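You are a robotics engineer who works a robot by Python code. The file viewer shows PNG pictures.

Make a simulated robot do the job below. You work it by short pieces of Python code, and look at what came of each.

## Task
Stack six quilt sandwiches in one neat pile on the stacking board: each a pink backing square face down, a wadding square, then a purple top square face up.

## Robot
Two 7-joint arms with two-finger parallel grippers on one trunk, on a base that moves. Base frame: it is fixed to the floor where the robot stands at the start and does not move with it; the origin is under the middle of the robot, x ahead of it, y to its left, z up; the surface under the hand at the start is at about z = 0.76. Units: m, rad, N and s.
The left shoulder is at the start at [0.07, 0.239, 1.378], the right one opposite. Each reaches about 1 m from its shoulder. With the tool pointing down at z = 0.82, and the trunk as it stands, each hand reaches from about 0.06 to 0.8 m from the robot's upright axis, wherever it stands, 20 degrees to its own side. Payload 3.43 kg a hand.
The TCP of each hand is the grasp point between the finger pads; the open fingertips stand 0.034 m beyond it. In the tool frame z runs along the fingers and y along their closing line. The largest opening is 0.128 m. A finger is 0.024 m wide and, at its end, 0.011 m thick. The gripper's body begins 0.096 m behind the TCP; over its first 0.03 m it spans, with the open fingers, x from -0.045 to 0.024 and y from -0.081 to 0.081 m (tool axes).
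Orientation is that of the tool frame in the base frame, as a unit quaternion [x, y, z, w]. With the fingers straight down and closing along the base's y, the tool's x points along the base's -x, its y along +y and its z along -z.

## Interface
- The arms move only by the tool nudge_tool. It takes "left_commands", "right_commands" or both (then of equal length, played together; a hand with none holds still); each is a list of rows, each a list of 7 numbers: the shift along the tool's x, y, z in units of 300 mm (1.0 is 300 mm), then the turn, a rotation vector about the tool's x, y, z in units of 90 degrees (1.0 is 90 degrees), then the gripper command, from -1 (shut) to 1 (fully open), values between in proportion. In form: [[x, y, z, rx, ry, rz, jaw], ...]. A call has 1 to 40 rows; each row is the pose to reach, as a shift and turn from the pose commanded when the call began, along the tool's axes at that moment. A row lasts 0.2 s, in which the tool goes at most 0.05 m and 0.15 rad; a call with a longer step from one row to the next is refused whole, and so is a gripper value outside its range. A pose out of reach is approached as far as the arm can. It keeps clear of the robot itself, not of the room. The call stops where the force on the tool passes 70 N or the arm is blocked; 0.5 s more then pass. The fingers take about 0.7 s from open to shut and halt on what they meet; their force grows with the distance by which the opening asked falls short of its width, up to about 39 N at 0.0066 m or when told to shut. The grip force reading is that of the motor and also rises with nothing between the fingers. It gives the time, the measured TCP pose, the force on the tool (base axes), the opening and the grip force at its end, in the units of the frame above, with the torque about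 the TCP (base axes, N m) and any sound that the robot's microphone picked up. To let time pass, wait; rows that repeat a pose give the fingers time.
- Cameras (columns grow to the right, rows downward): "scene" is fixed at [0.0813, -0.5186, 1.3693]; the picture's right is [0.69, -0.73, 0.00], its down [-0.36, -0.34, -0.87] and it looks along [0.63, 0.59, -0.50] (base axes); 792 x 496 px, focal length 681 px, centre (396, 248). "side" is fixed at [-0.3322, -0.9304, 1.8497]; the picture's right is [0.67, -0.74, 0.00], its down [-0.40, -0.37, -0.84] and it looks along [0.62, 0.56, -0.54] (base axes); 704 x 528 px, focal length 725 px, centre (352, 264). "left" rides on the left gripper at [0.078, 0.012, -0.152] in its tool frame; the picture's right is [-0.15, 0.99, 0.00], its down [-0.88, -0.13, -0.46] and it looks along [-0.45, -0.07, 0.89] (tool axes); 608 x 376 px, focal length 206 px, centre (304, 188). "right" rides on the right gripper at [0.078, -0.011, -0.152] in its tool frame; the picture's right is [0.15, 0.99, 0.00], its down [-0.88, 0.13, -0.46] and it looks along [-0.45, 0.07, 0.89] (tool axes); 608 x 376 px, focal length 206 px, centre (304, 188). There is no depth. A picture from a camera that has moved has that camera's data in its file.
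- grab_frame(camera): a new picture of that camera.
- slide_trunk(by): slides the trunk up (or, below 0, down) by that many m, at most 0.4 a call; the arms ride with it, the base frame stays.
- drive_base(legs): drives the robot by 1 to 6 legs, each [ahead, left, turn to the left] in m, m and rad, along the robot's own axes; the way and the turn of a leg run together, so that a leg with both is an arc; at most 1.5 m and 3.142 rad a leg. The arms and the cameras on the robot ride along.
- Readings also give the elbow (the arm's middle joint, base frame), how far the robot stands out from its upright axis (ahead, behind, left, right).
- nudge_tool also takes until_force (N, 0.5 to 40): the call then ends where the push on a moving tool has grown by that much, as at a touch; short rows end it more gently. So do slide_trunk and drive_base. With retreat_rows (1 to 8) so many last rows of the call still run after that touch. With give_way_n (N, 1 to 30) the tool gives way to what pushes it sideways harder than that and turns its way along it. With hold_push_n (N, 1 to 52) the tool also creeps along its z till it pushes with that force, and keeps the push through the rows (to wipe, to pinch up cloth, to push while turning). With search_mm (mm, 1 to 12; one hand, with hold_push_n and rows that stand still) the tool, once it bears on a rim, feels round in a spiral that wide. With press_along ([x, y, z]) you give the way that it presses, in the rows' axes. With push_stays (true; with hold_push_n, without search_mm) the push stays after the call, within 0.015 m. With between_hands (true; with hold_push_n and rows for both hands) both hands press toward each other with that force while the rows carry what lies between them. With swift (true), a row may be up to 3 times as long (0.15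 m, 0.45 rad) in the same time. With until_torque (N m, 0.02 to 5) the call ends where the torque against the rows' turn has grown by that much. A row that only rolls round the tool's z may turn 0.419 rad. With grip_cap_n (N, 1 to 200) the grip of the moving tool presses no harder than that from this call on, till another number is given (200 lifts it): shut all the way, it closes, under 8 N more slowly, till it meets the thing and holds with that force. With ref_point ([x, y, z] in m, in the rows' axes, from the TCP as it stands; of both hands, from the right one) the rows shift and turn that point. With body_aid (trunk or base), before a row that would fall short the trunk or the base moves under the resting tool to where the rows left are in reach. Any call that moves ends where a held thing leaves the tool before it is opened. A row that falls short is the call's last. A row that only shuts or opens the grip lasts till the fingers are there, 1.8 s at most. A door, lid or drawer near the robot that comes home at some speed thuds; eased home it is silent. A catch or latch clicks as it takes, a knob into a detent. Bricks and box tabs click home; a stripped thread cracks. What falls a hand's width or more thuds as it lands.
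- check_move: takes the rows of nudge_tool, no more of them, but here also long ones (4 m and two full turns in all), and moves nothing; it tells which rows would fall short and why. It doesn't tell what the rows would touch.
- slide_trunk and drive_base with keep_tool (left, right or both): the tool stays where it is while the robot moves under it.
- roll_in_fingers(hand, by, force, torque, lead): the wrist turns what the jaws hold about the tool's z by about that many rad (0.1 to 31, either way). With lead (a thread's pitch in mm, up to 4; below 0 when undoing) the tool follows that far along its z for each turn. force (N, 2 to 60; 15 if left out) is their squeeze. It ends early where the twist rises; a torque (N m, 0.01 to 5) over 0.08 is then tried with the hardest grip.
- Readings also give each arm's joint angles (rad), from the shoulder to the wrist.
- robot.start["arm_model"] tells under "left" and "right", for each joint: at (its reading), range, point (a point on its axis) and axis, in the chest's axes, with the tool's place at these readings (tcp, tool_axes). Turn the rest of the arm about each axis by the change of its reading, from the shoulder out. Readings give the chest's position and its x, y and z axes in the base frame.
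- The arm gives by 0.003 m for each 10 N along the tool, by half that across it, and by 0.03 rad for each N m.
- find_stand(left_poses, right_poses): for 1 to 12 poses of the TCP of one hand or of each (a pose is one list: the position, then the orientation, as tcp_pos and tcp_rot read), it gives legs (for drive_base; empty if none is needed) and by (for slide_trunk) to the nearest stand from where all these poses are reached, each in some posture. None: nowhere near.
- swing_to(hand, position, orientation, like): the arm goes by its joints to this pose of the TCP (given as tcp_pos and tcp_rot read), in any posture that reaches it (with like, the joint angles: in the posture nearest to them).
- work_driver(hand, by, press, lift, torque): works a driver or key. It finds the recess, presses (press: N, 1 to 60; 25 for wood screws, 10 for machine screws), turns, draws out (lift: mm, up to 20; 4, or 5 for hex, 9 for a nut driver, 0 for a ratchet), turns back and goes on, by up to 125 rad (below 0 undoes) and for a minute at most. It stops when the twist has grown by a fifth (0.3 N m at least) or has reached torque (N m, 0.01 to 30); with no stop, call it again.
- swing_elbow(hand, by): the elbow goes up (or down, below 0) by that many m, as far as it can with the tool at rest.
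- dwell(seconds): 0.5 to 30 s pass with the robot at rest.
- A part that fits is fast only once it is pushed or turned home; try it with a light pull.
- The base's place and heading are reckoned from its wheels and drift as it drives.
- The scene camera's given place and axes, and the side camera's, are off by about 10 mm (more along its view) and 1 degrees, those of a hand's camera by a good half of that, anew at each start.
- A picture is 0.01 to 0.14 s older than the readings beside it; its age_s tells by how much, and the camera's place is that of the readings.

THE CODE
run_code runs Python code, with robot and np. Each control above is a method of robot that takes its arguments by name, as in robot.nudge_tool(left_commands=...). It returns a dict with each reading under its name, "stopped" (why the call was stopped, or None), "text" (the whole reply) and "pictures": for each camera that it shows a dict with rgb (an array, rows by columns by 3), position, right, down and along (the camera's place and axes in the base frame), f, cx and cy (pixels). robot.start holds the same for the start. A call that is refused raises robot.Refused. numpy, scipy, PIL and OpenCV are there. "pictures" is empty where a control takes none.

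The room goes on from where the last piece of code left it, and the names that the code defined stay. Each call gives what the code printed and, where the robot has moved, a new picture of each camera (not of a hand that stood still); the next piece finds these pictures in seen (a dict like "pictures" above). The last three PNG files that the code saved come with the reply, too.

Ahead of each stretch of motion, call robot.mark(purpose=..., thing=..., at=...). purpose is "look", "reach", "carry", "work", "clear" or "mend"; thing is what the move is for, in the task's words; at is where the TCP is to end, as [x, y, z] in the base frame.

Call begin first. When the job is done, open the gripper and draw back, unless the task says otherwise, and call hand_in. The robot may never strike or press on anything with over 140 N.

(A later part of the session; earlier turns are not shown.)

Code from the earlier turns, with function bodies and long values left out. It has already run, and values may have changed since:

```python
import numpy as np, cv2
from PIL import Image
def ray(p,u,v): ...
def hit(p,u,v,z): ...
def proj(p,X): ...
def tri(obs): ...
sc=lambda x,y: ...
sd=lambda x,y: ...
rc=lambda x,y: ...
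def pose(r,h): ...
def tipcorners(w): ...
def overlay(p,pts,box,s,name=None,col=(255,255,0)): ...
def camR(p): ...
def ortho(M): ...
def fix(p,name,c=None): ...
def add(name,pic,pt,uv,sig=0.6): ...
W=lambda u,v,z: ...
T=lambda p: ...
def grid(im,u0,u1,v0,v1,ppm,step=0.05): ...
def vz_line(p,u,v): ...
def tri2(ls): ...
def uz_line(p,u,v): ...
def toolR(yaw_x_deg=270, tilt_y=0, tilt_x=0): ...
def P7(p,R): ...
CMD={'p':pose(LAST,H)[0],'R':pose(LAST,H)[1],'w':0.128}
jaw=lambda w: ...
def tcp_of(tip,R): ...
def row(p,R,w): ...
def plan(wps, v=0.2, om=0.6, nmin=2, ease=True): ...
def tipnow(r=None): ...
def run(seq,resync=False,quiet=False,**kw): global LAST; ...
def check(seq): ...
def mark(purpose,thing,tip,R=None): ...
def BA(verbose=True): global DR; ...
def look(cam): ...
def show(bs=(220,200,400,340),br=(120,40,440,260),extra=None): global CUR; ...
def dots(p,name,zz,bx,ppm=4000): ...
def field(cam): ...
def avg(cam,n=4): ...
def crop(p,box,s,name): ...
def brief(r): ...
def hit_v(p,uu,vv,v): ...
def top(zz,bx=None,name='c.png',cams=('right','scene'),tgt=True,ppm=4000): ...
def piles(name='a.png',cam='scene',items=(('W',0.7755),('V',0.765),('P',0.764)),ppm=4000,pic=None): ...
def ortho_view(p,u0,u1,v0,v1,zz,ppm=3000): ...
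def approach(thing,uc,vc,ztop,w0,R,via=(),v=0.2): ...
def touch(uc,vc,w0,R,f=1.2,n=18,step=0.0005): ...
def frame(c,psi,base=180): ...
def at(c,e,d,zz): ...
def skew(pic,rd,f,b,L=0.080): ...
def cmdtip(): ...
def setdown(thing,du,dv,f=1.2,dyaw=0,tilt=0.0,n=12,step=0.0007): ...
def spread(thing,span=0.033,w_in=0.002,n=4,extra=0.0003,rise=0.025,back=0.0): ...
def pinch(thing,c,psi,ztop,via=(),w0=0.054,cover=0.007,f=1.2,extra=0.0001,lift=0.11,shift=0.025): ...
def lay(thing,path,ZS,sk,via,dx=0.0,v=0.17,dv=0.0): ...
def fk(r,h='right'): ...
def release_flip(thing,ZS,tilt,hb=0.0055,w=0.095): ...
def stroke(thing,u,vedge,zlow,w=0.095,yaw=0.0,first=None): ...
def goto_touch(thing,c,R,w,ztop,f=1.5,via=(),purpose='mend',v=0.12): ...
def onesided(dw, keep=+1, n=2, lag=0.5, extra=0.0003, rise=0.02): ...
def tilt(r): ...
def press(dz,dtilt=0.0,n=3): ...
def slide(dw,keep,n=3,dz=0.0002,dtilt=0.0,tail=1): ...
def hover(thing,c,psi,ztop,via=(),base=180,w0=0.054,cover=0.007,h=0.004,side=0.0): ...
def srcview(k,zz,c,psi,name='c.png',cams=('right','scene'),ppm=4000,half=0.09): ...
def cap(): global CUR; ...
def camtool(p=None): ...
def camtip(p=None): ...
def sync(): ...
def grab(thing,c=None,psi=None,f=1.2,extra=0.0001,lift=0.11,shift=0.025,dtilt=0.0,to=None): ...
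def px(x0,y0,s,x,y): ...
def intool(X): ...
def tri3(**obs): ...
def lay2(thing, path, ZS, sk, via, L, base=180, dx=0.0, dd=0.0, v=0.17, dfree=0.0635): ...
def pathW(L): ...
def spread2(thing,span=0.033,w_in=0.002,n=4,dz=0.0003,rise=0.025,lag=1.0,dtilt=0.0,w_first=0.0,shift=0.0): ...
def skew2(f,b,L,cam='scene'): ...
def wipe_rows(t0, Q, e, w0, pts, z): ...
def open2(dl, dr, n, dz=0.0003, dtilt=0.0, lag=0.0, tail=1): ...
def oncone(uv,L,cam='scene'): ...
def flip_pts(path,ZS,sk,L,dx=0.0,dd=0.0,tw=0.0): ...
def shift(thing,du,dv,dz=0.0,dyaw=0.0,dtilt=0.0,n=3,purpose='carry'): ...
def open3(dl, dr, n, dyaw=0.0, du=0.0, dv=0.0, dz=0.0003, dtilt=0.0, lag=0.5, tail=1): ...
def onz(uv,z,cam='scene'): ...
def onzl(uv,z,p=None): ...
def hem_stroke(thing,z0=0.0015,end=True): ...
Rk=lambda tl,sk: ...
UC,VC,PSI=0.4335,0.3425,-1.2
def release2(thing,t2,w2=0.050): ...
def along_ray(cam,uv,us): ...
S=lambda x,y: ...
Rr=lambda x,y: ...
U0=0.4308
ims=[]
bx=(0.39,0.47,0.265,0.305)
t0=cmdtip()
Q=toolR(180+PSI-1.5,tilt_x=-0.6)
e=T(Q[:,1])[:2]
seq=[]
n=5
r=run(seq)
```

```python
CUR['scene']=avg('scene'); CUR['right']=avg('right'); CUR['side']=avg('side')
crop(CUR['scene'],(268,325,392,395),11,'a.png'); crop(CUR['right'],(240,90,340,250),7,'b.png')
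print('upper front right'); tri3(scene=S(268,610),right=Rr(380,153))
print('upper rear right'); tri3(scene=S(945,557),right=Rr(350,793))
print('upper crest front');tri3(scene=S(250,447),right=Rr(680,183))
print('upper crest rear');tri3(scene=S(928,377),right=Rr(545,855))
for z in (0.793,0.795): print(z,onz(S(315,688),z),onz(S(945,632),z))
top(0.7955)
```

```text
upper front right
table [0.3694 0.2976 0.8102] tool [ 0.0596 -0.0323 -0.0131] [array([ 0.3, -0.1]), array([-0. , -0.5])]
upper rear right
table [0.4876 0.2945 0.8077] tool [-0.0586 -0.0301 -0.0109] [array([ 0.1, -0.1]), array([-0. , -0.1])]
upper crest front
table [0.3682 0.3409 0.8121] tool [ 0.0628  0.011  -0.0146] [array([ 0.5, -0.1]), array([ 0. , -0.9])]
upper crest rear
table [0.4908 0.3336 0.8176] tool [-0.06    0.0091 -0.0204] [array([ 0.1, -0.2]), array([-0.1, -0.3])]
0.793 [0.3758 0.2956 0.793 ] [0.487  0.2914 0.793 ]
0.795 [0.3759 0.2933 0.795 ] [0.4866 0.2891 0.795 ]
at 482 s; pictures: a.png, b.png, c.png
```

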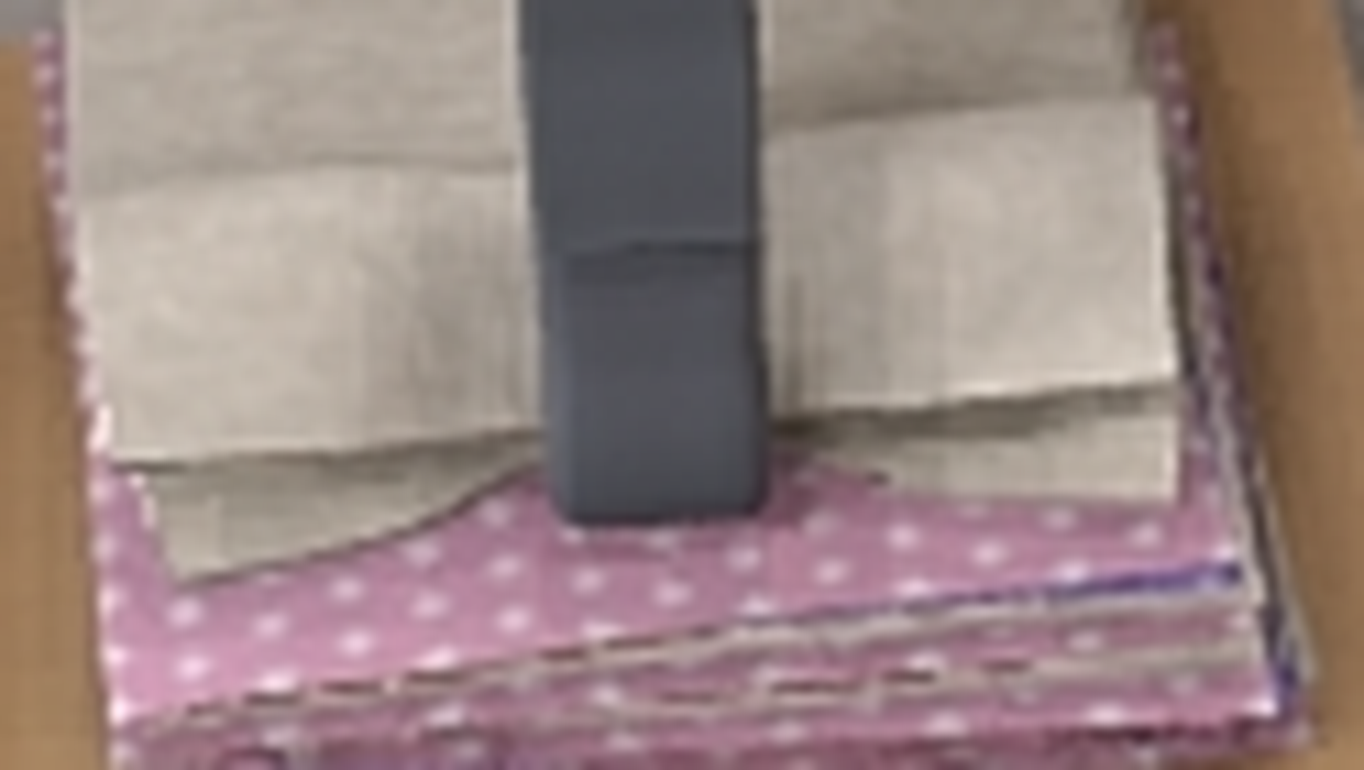

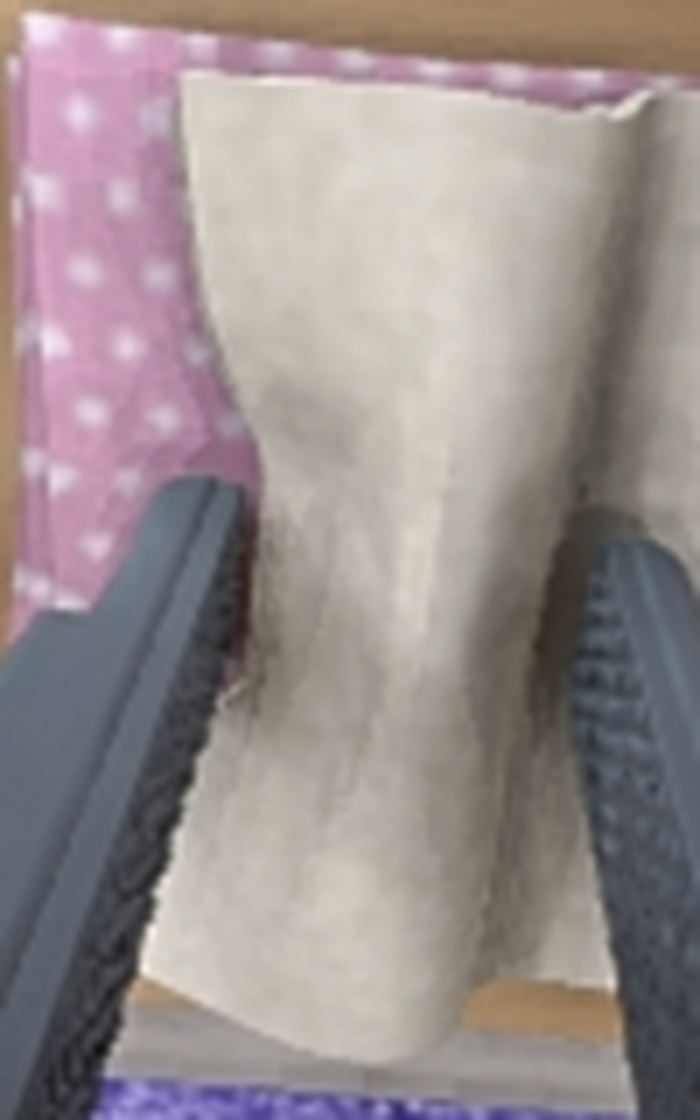

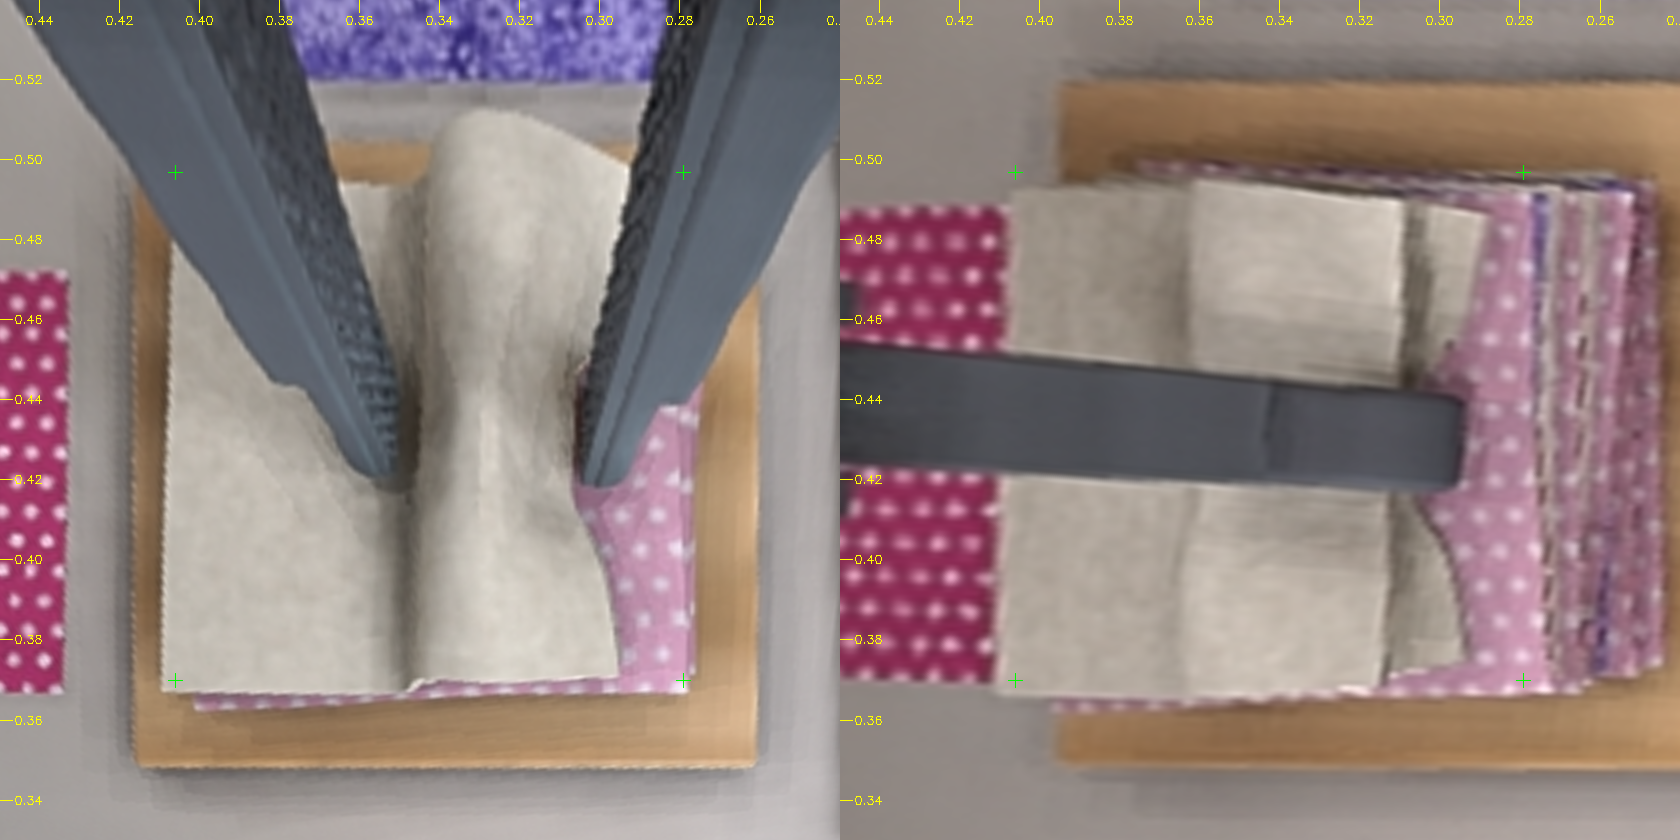

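```python
t0=cmdtip(); Q=CMD['R']; e=T(Q[:,1])[:2]; seq=[]
mark('mend','wadding square',at(t0,e,-0.007,t0[2]+0.002),Q)
for a,b,dz in ((0.33,0.2,0.0006),(0.67,0.55,0.0012),(1,0.9,0.0016),(1,1,0.002)):
    seq.append((tcp_of(at(t0,e,-0.007*a,t0[2]+dz),Q),Q,0.046+0.014*b))
r=run(seq); print(tilt(r),camtip().round(4))
show((240,280,420,420),(190,70,450,270)); CUR['left']=avg('left'); crop(CUR['left'],(0,130,90,230),9,'c.png')
```

```text
t 483.8 tip [0.4299 0.3201 0.7985] F [ 0.2 -0.6  0.3] w 0.0589 g 0.1 elb [0.67 0.13 1.22] chz 1.3722 stop  []
(np.float64(-0.65), np.float64(-0.23)) [0.4309 0.3198 0.7995]
at 484 s; pictures: scene, right, side, a.png, b.png, c.png
```

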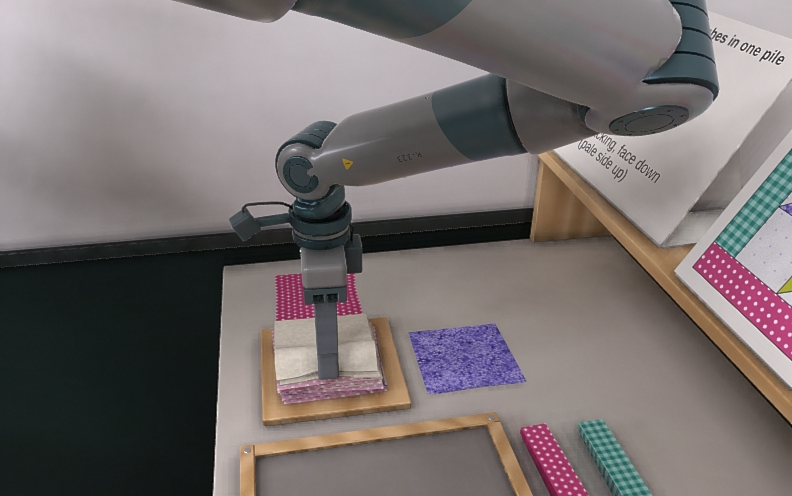

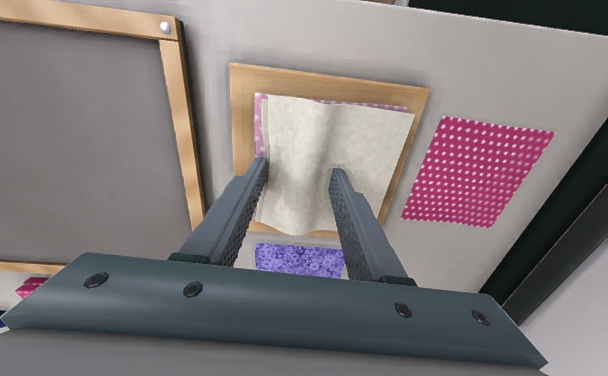

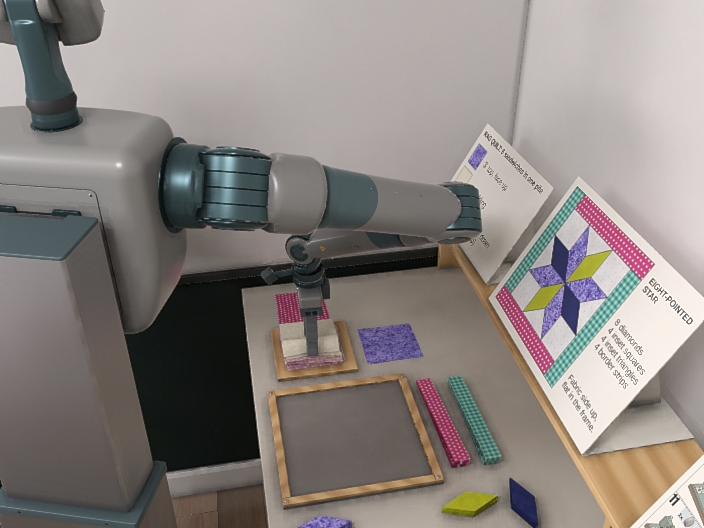

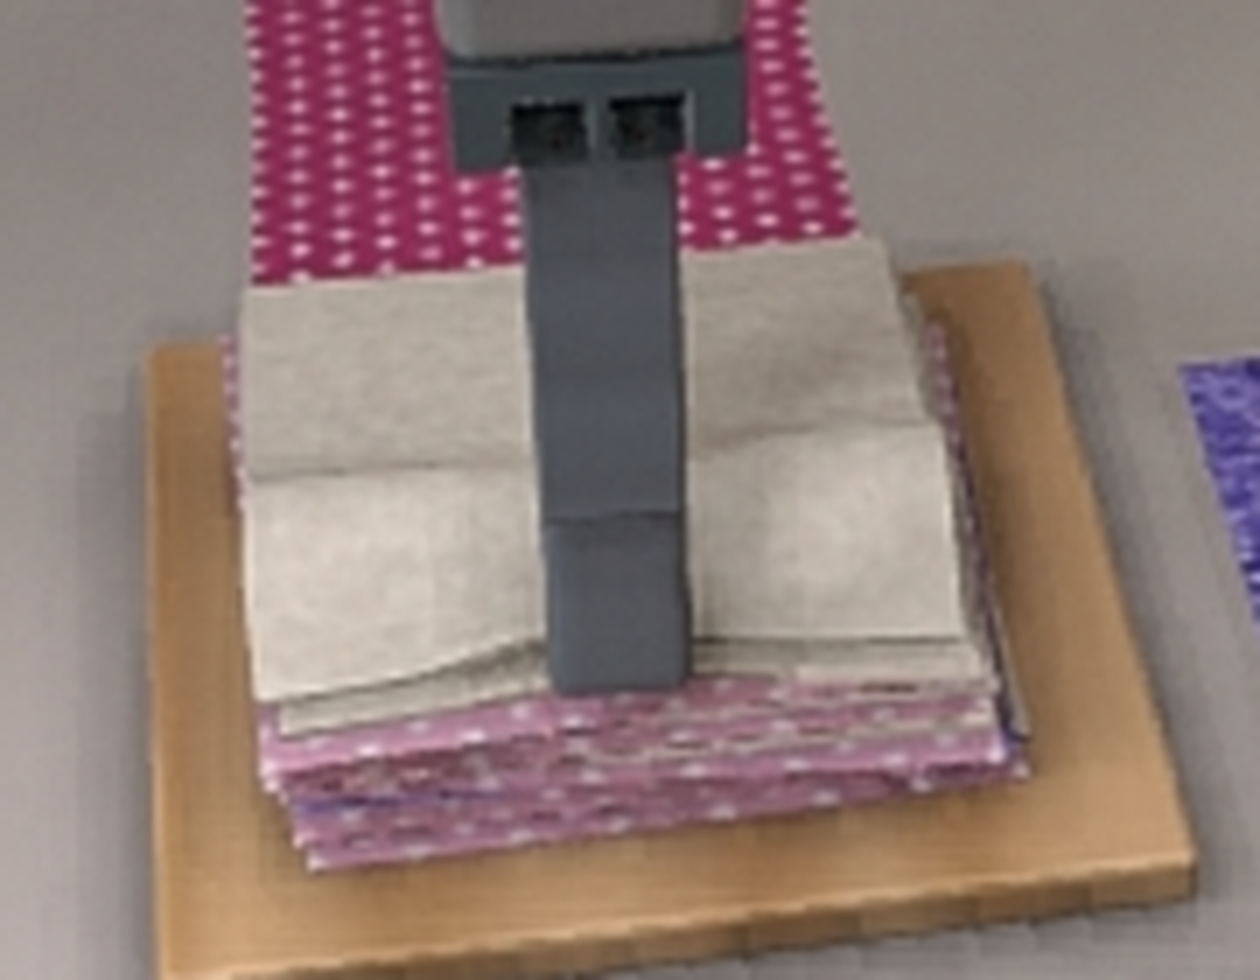

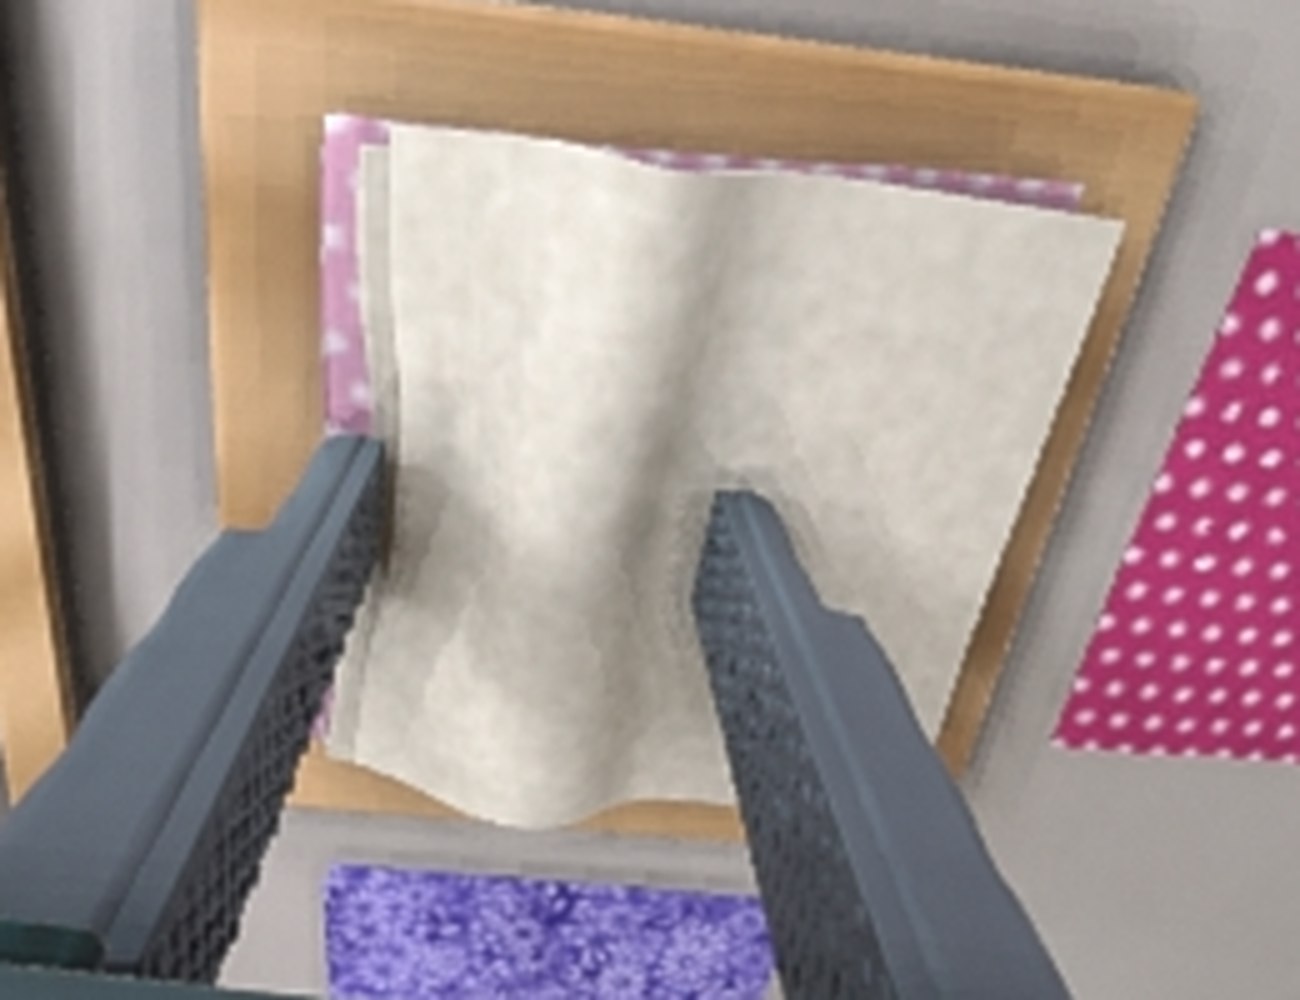

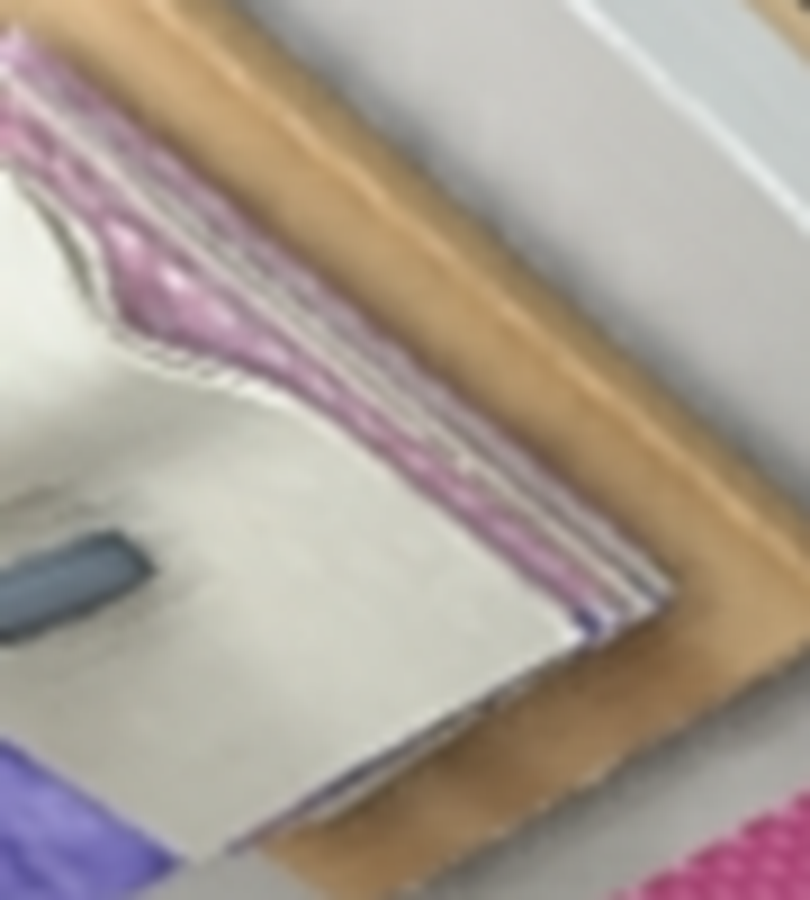

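```python
def edgeview(bx,zs,name='a.png'):
    CUR['scene']=avg('scene') ; CUR['right']=avg('right'); ims=[]
    for zz in zs:
        for c in ('right','scene'):
            im=grid(ortho_view(fix(CUR[c],c),*bx,zz,8000),*bx,8000,0.01); ims.append(im)
    Image.fromarray(np.hstack(ims)).save(name)
edgeview((0.38,0.48,0.27,0.31),(0.794,0.798,0.802)); print(tipnow(),camtip())
crop(CUR['scene'],(290,355,370,390),16,'b.png')
```

```text
[0.42986948 0.32006544 0.79850245] [0.43089507 0.31976993 0.79952552]
at 484 s; pictures: a.png, b.png
```

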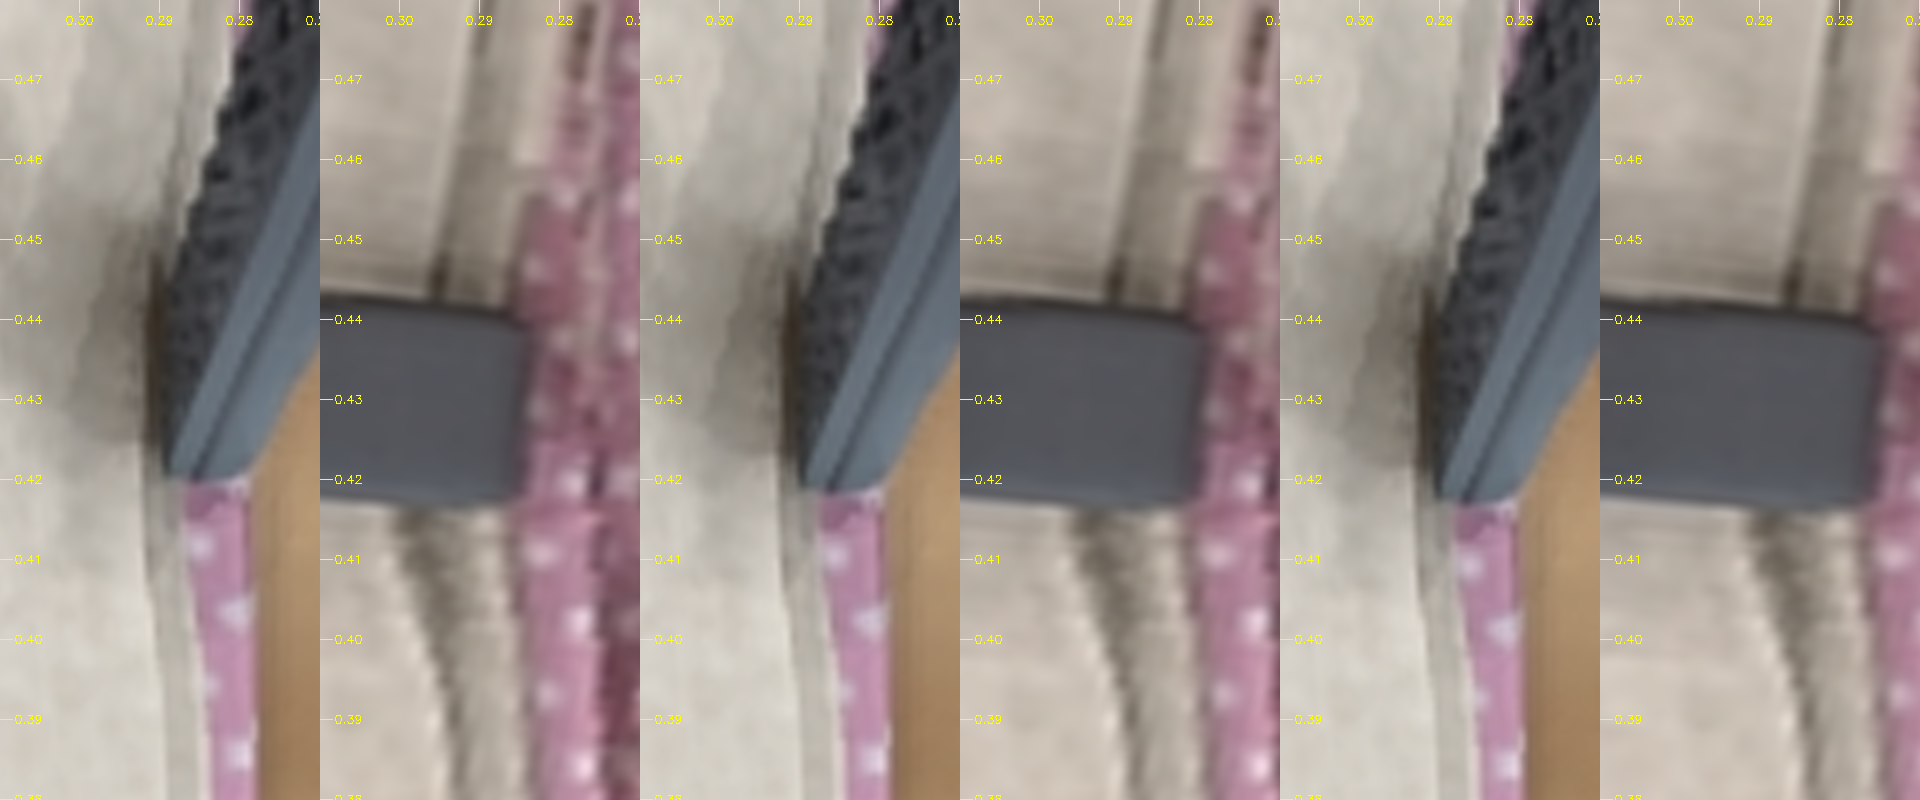

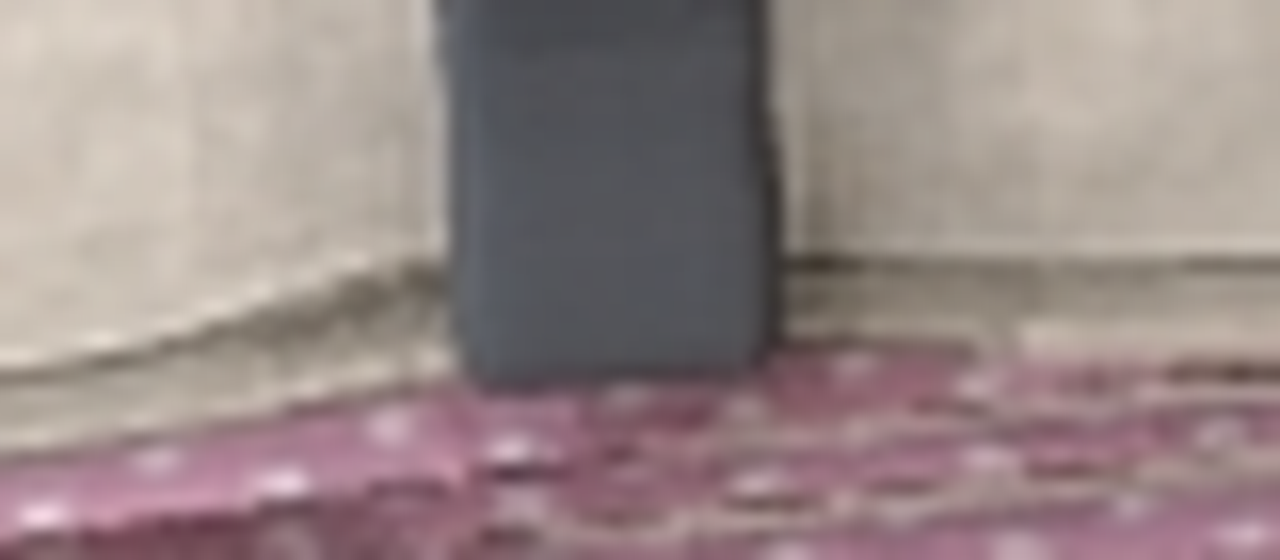

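```python
sync(); U0=0.431; yaw=180+PSI-1.5
rows=[(0.3215,0.7995,0.057,-0.2),(0.3235,0.8000,0.053,0.7),(0.3268,0.8014,0.047,3),(0.3300,0.8043,0.040,5),(0.3302,0.8048,0.038,5)]
seq=[(tcp_of((U0,v,z),toolR(yaw,tilt_x=t)),toolR(yaw,tilt_x=t),w) for v,z,w,t in rows]
mark('mend','wadding square',(U0,0.3302,0.8048),seq[-1][1])
r=run(seq); print(tilt(r),camtip().round(4))
show((240,280,420,420),(190,70,450,270)); CUR['left']=avg('left'); crop(CUR['left'],(0,130,90,230),9,'c.png')
```

```text
t 485.9 tip [0.4313 0.3317 0.8035] F [-0.34  1.12 -0.8 ] w 0.0379 g 0.1 elb [0.66 0.16 1.22] chz 1.3714 stop  []
(np.float64(4.64), np.float64(0.32)) [0.4324 0.3303 0.8048]
at 486 s; pictures: scene, right, side, a.png, b.png, c.png
```

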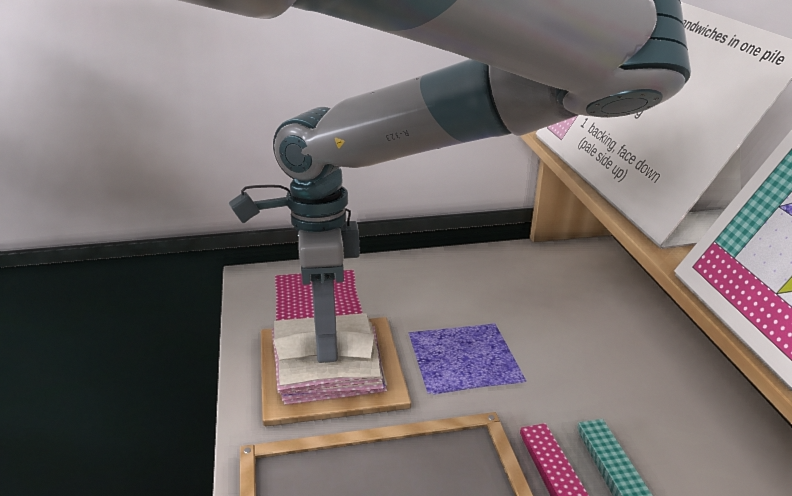

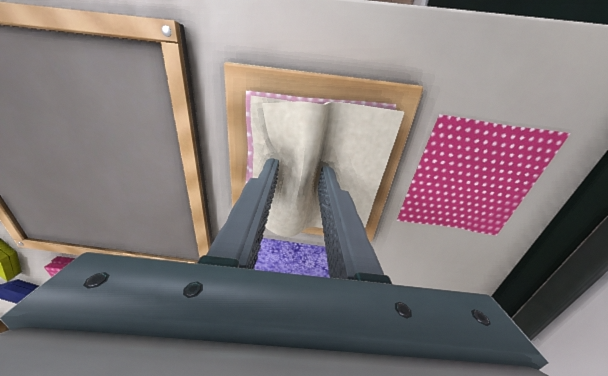

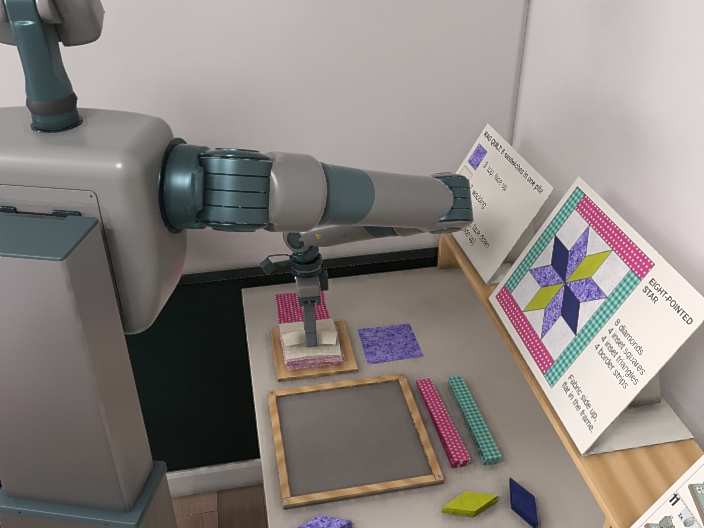

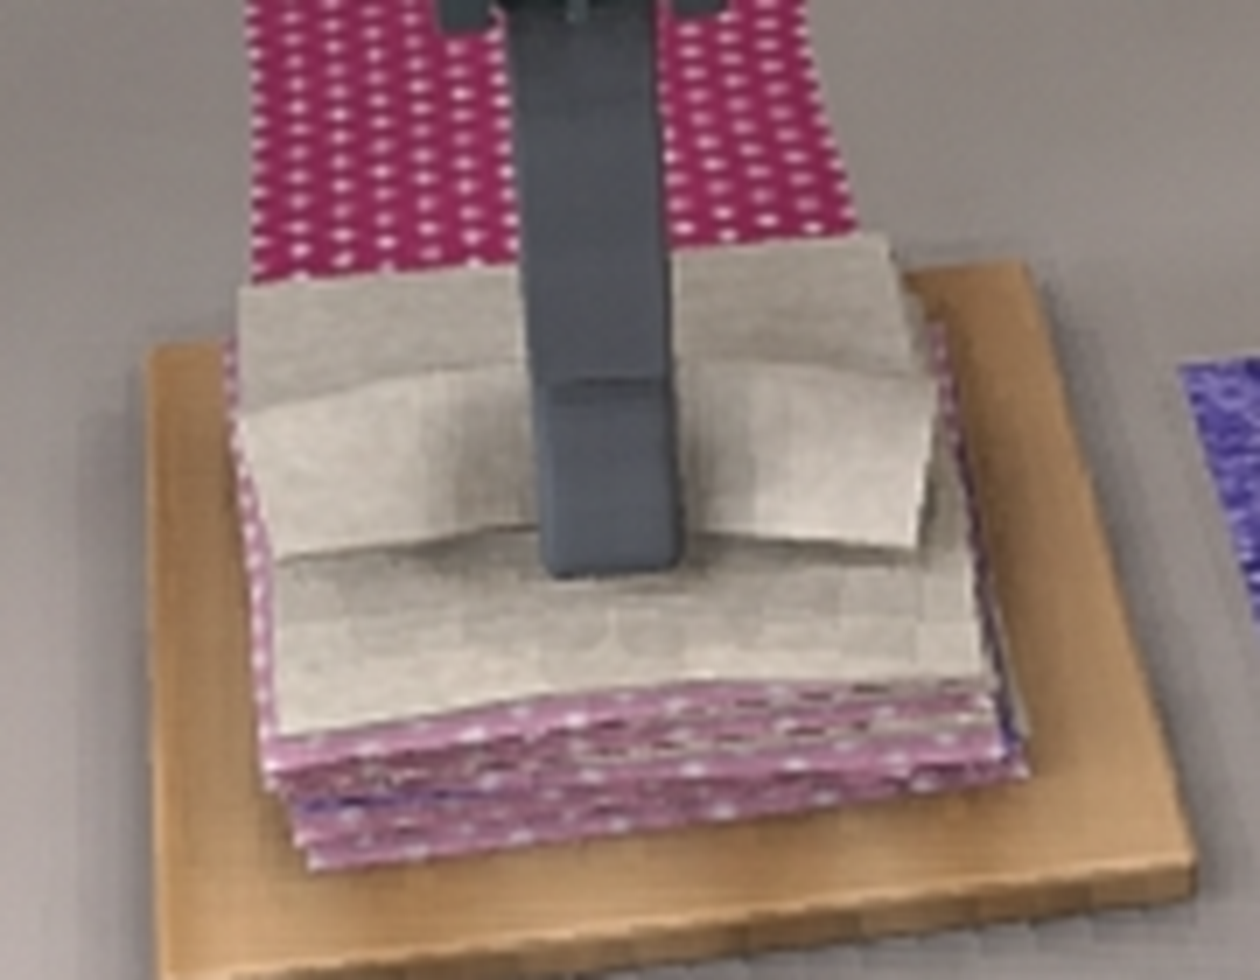

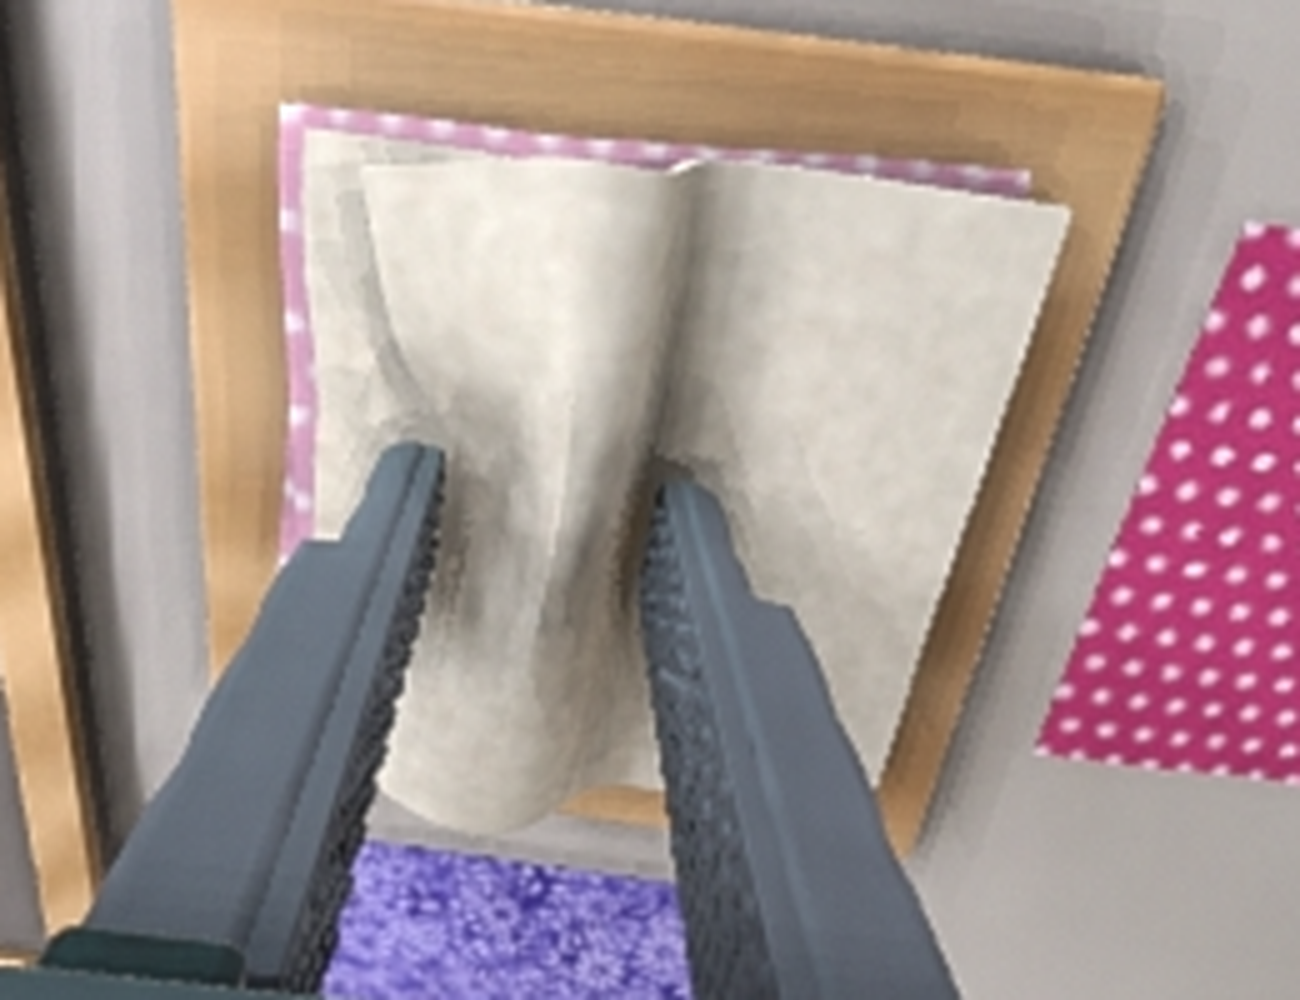

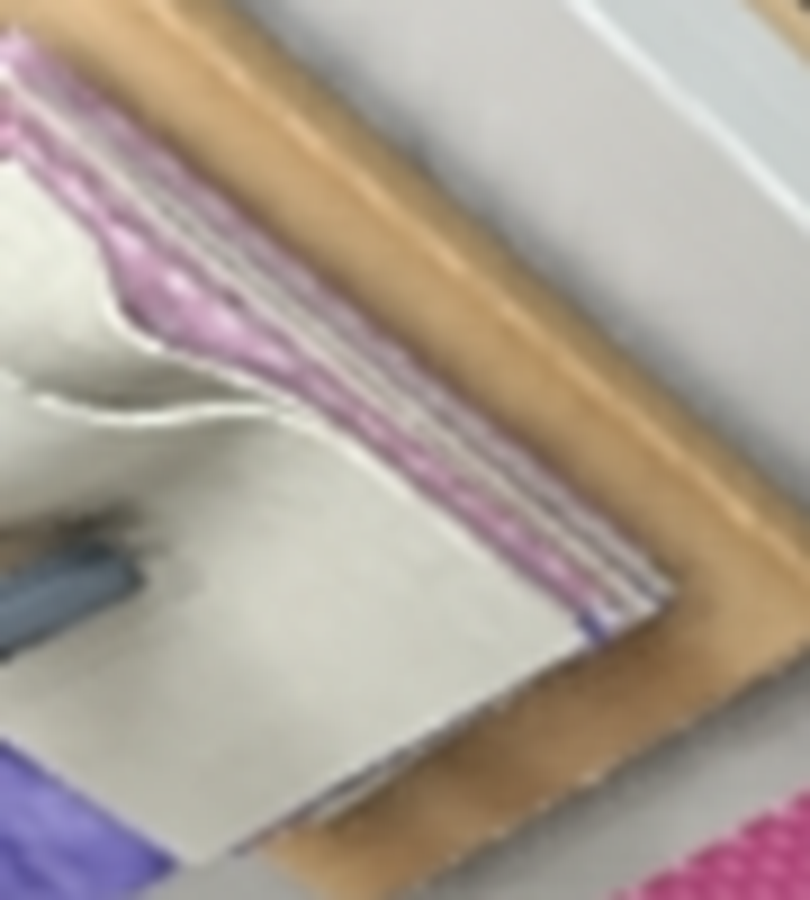

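```python
rows=[(0.3325,0.8075,0.033,4.5),(0.3345,0.8105,0.025,3),(0.3360,0.8120,0.016,1.5),(0.3365,0.8125,0.008,0),(0.3365,0.8125,0.0,0)]
seq=[(tcp_of((U0,v,z),toolR(yaw,tilt_x=t)),toolR(yaw,tilt_x=t),w) for v,z,w,t in rows]
mark('mend','wadding square',(U0,0.3365,0.8125),seq[-1][1])
r=run(seq); print(tilt(r),camtip().round(4))
show((240,280,420,420),(190,70,450,270)); CUR['left']=avg('left'); crop(CUR['left'],(0,130,90,230),9,'c.png')
```

```text
t 487.8 tip [0.4313 0.3378 0.8116] F [-0.66 -0.12  0.3 ] w 0.004 g 31.8 elb [0.67 0.14 1.23] chz 1.3714 stop  []
(np.float64(-0.26), np.float64(0.39)) [0.4314 0.3366 0.812 ]
at 488 s; pictures: scene, right, side, a.png, b.png, c.png
```

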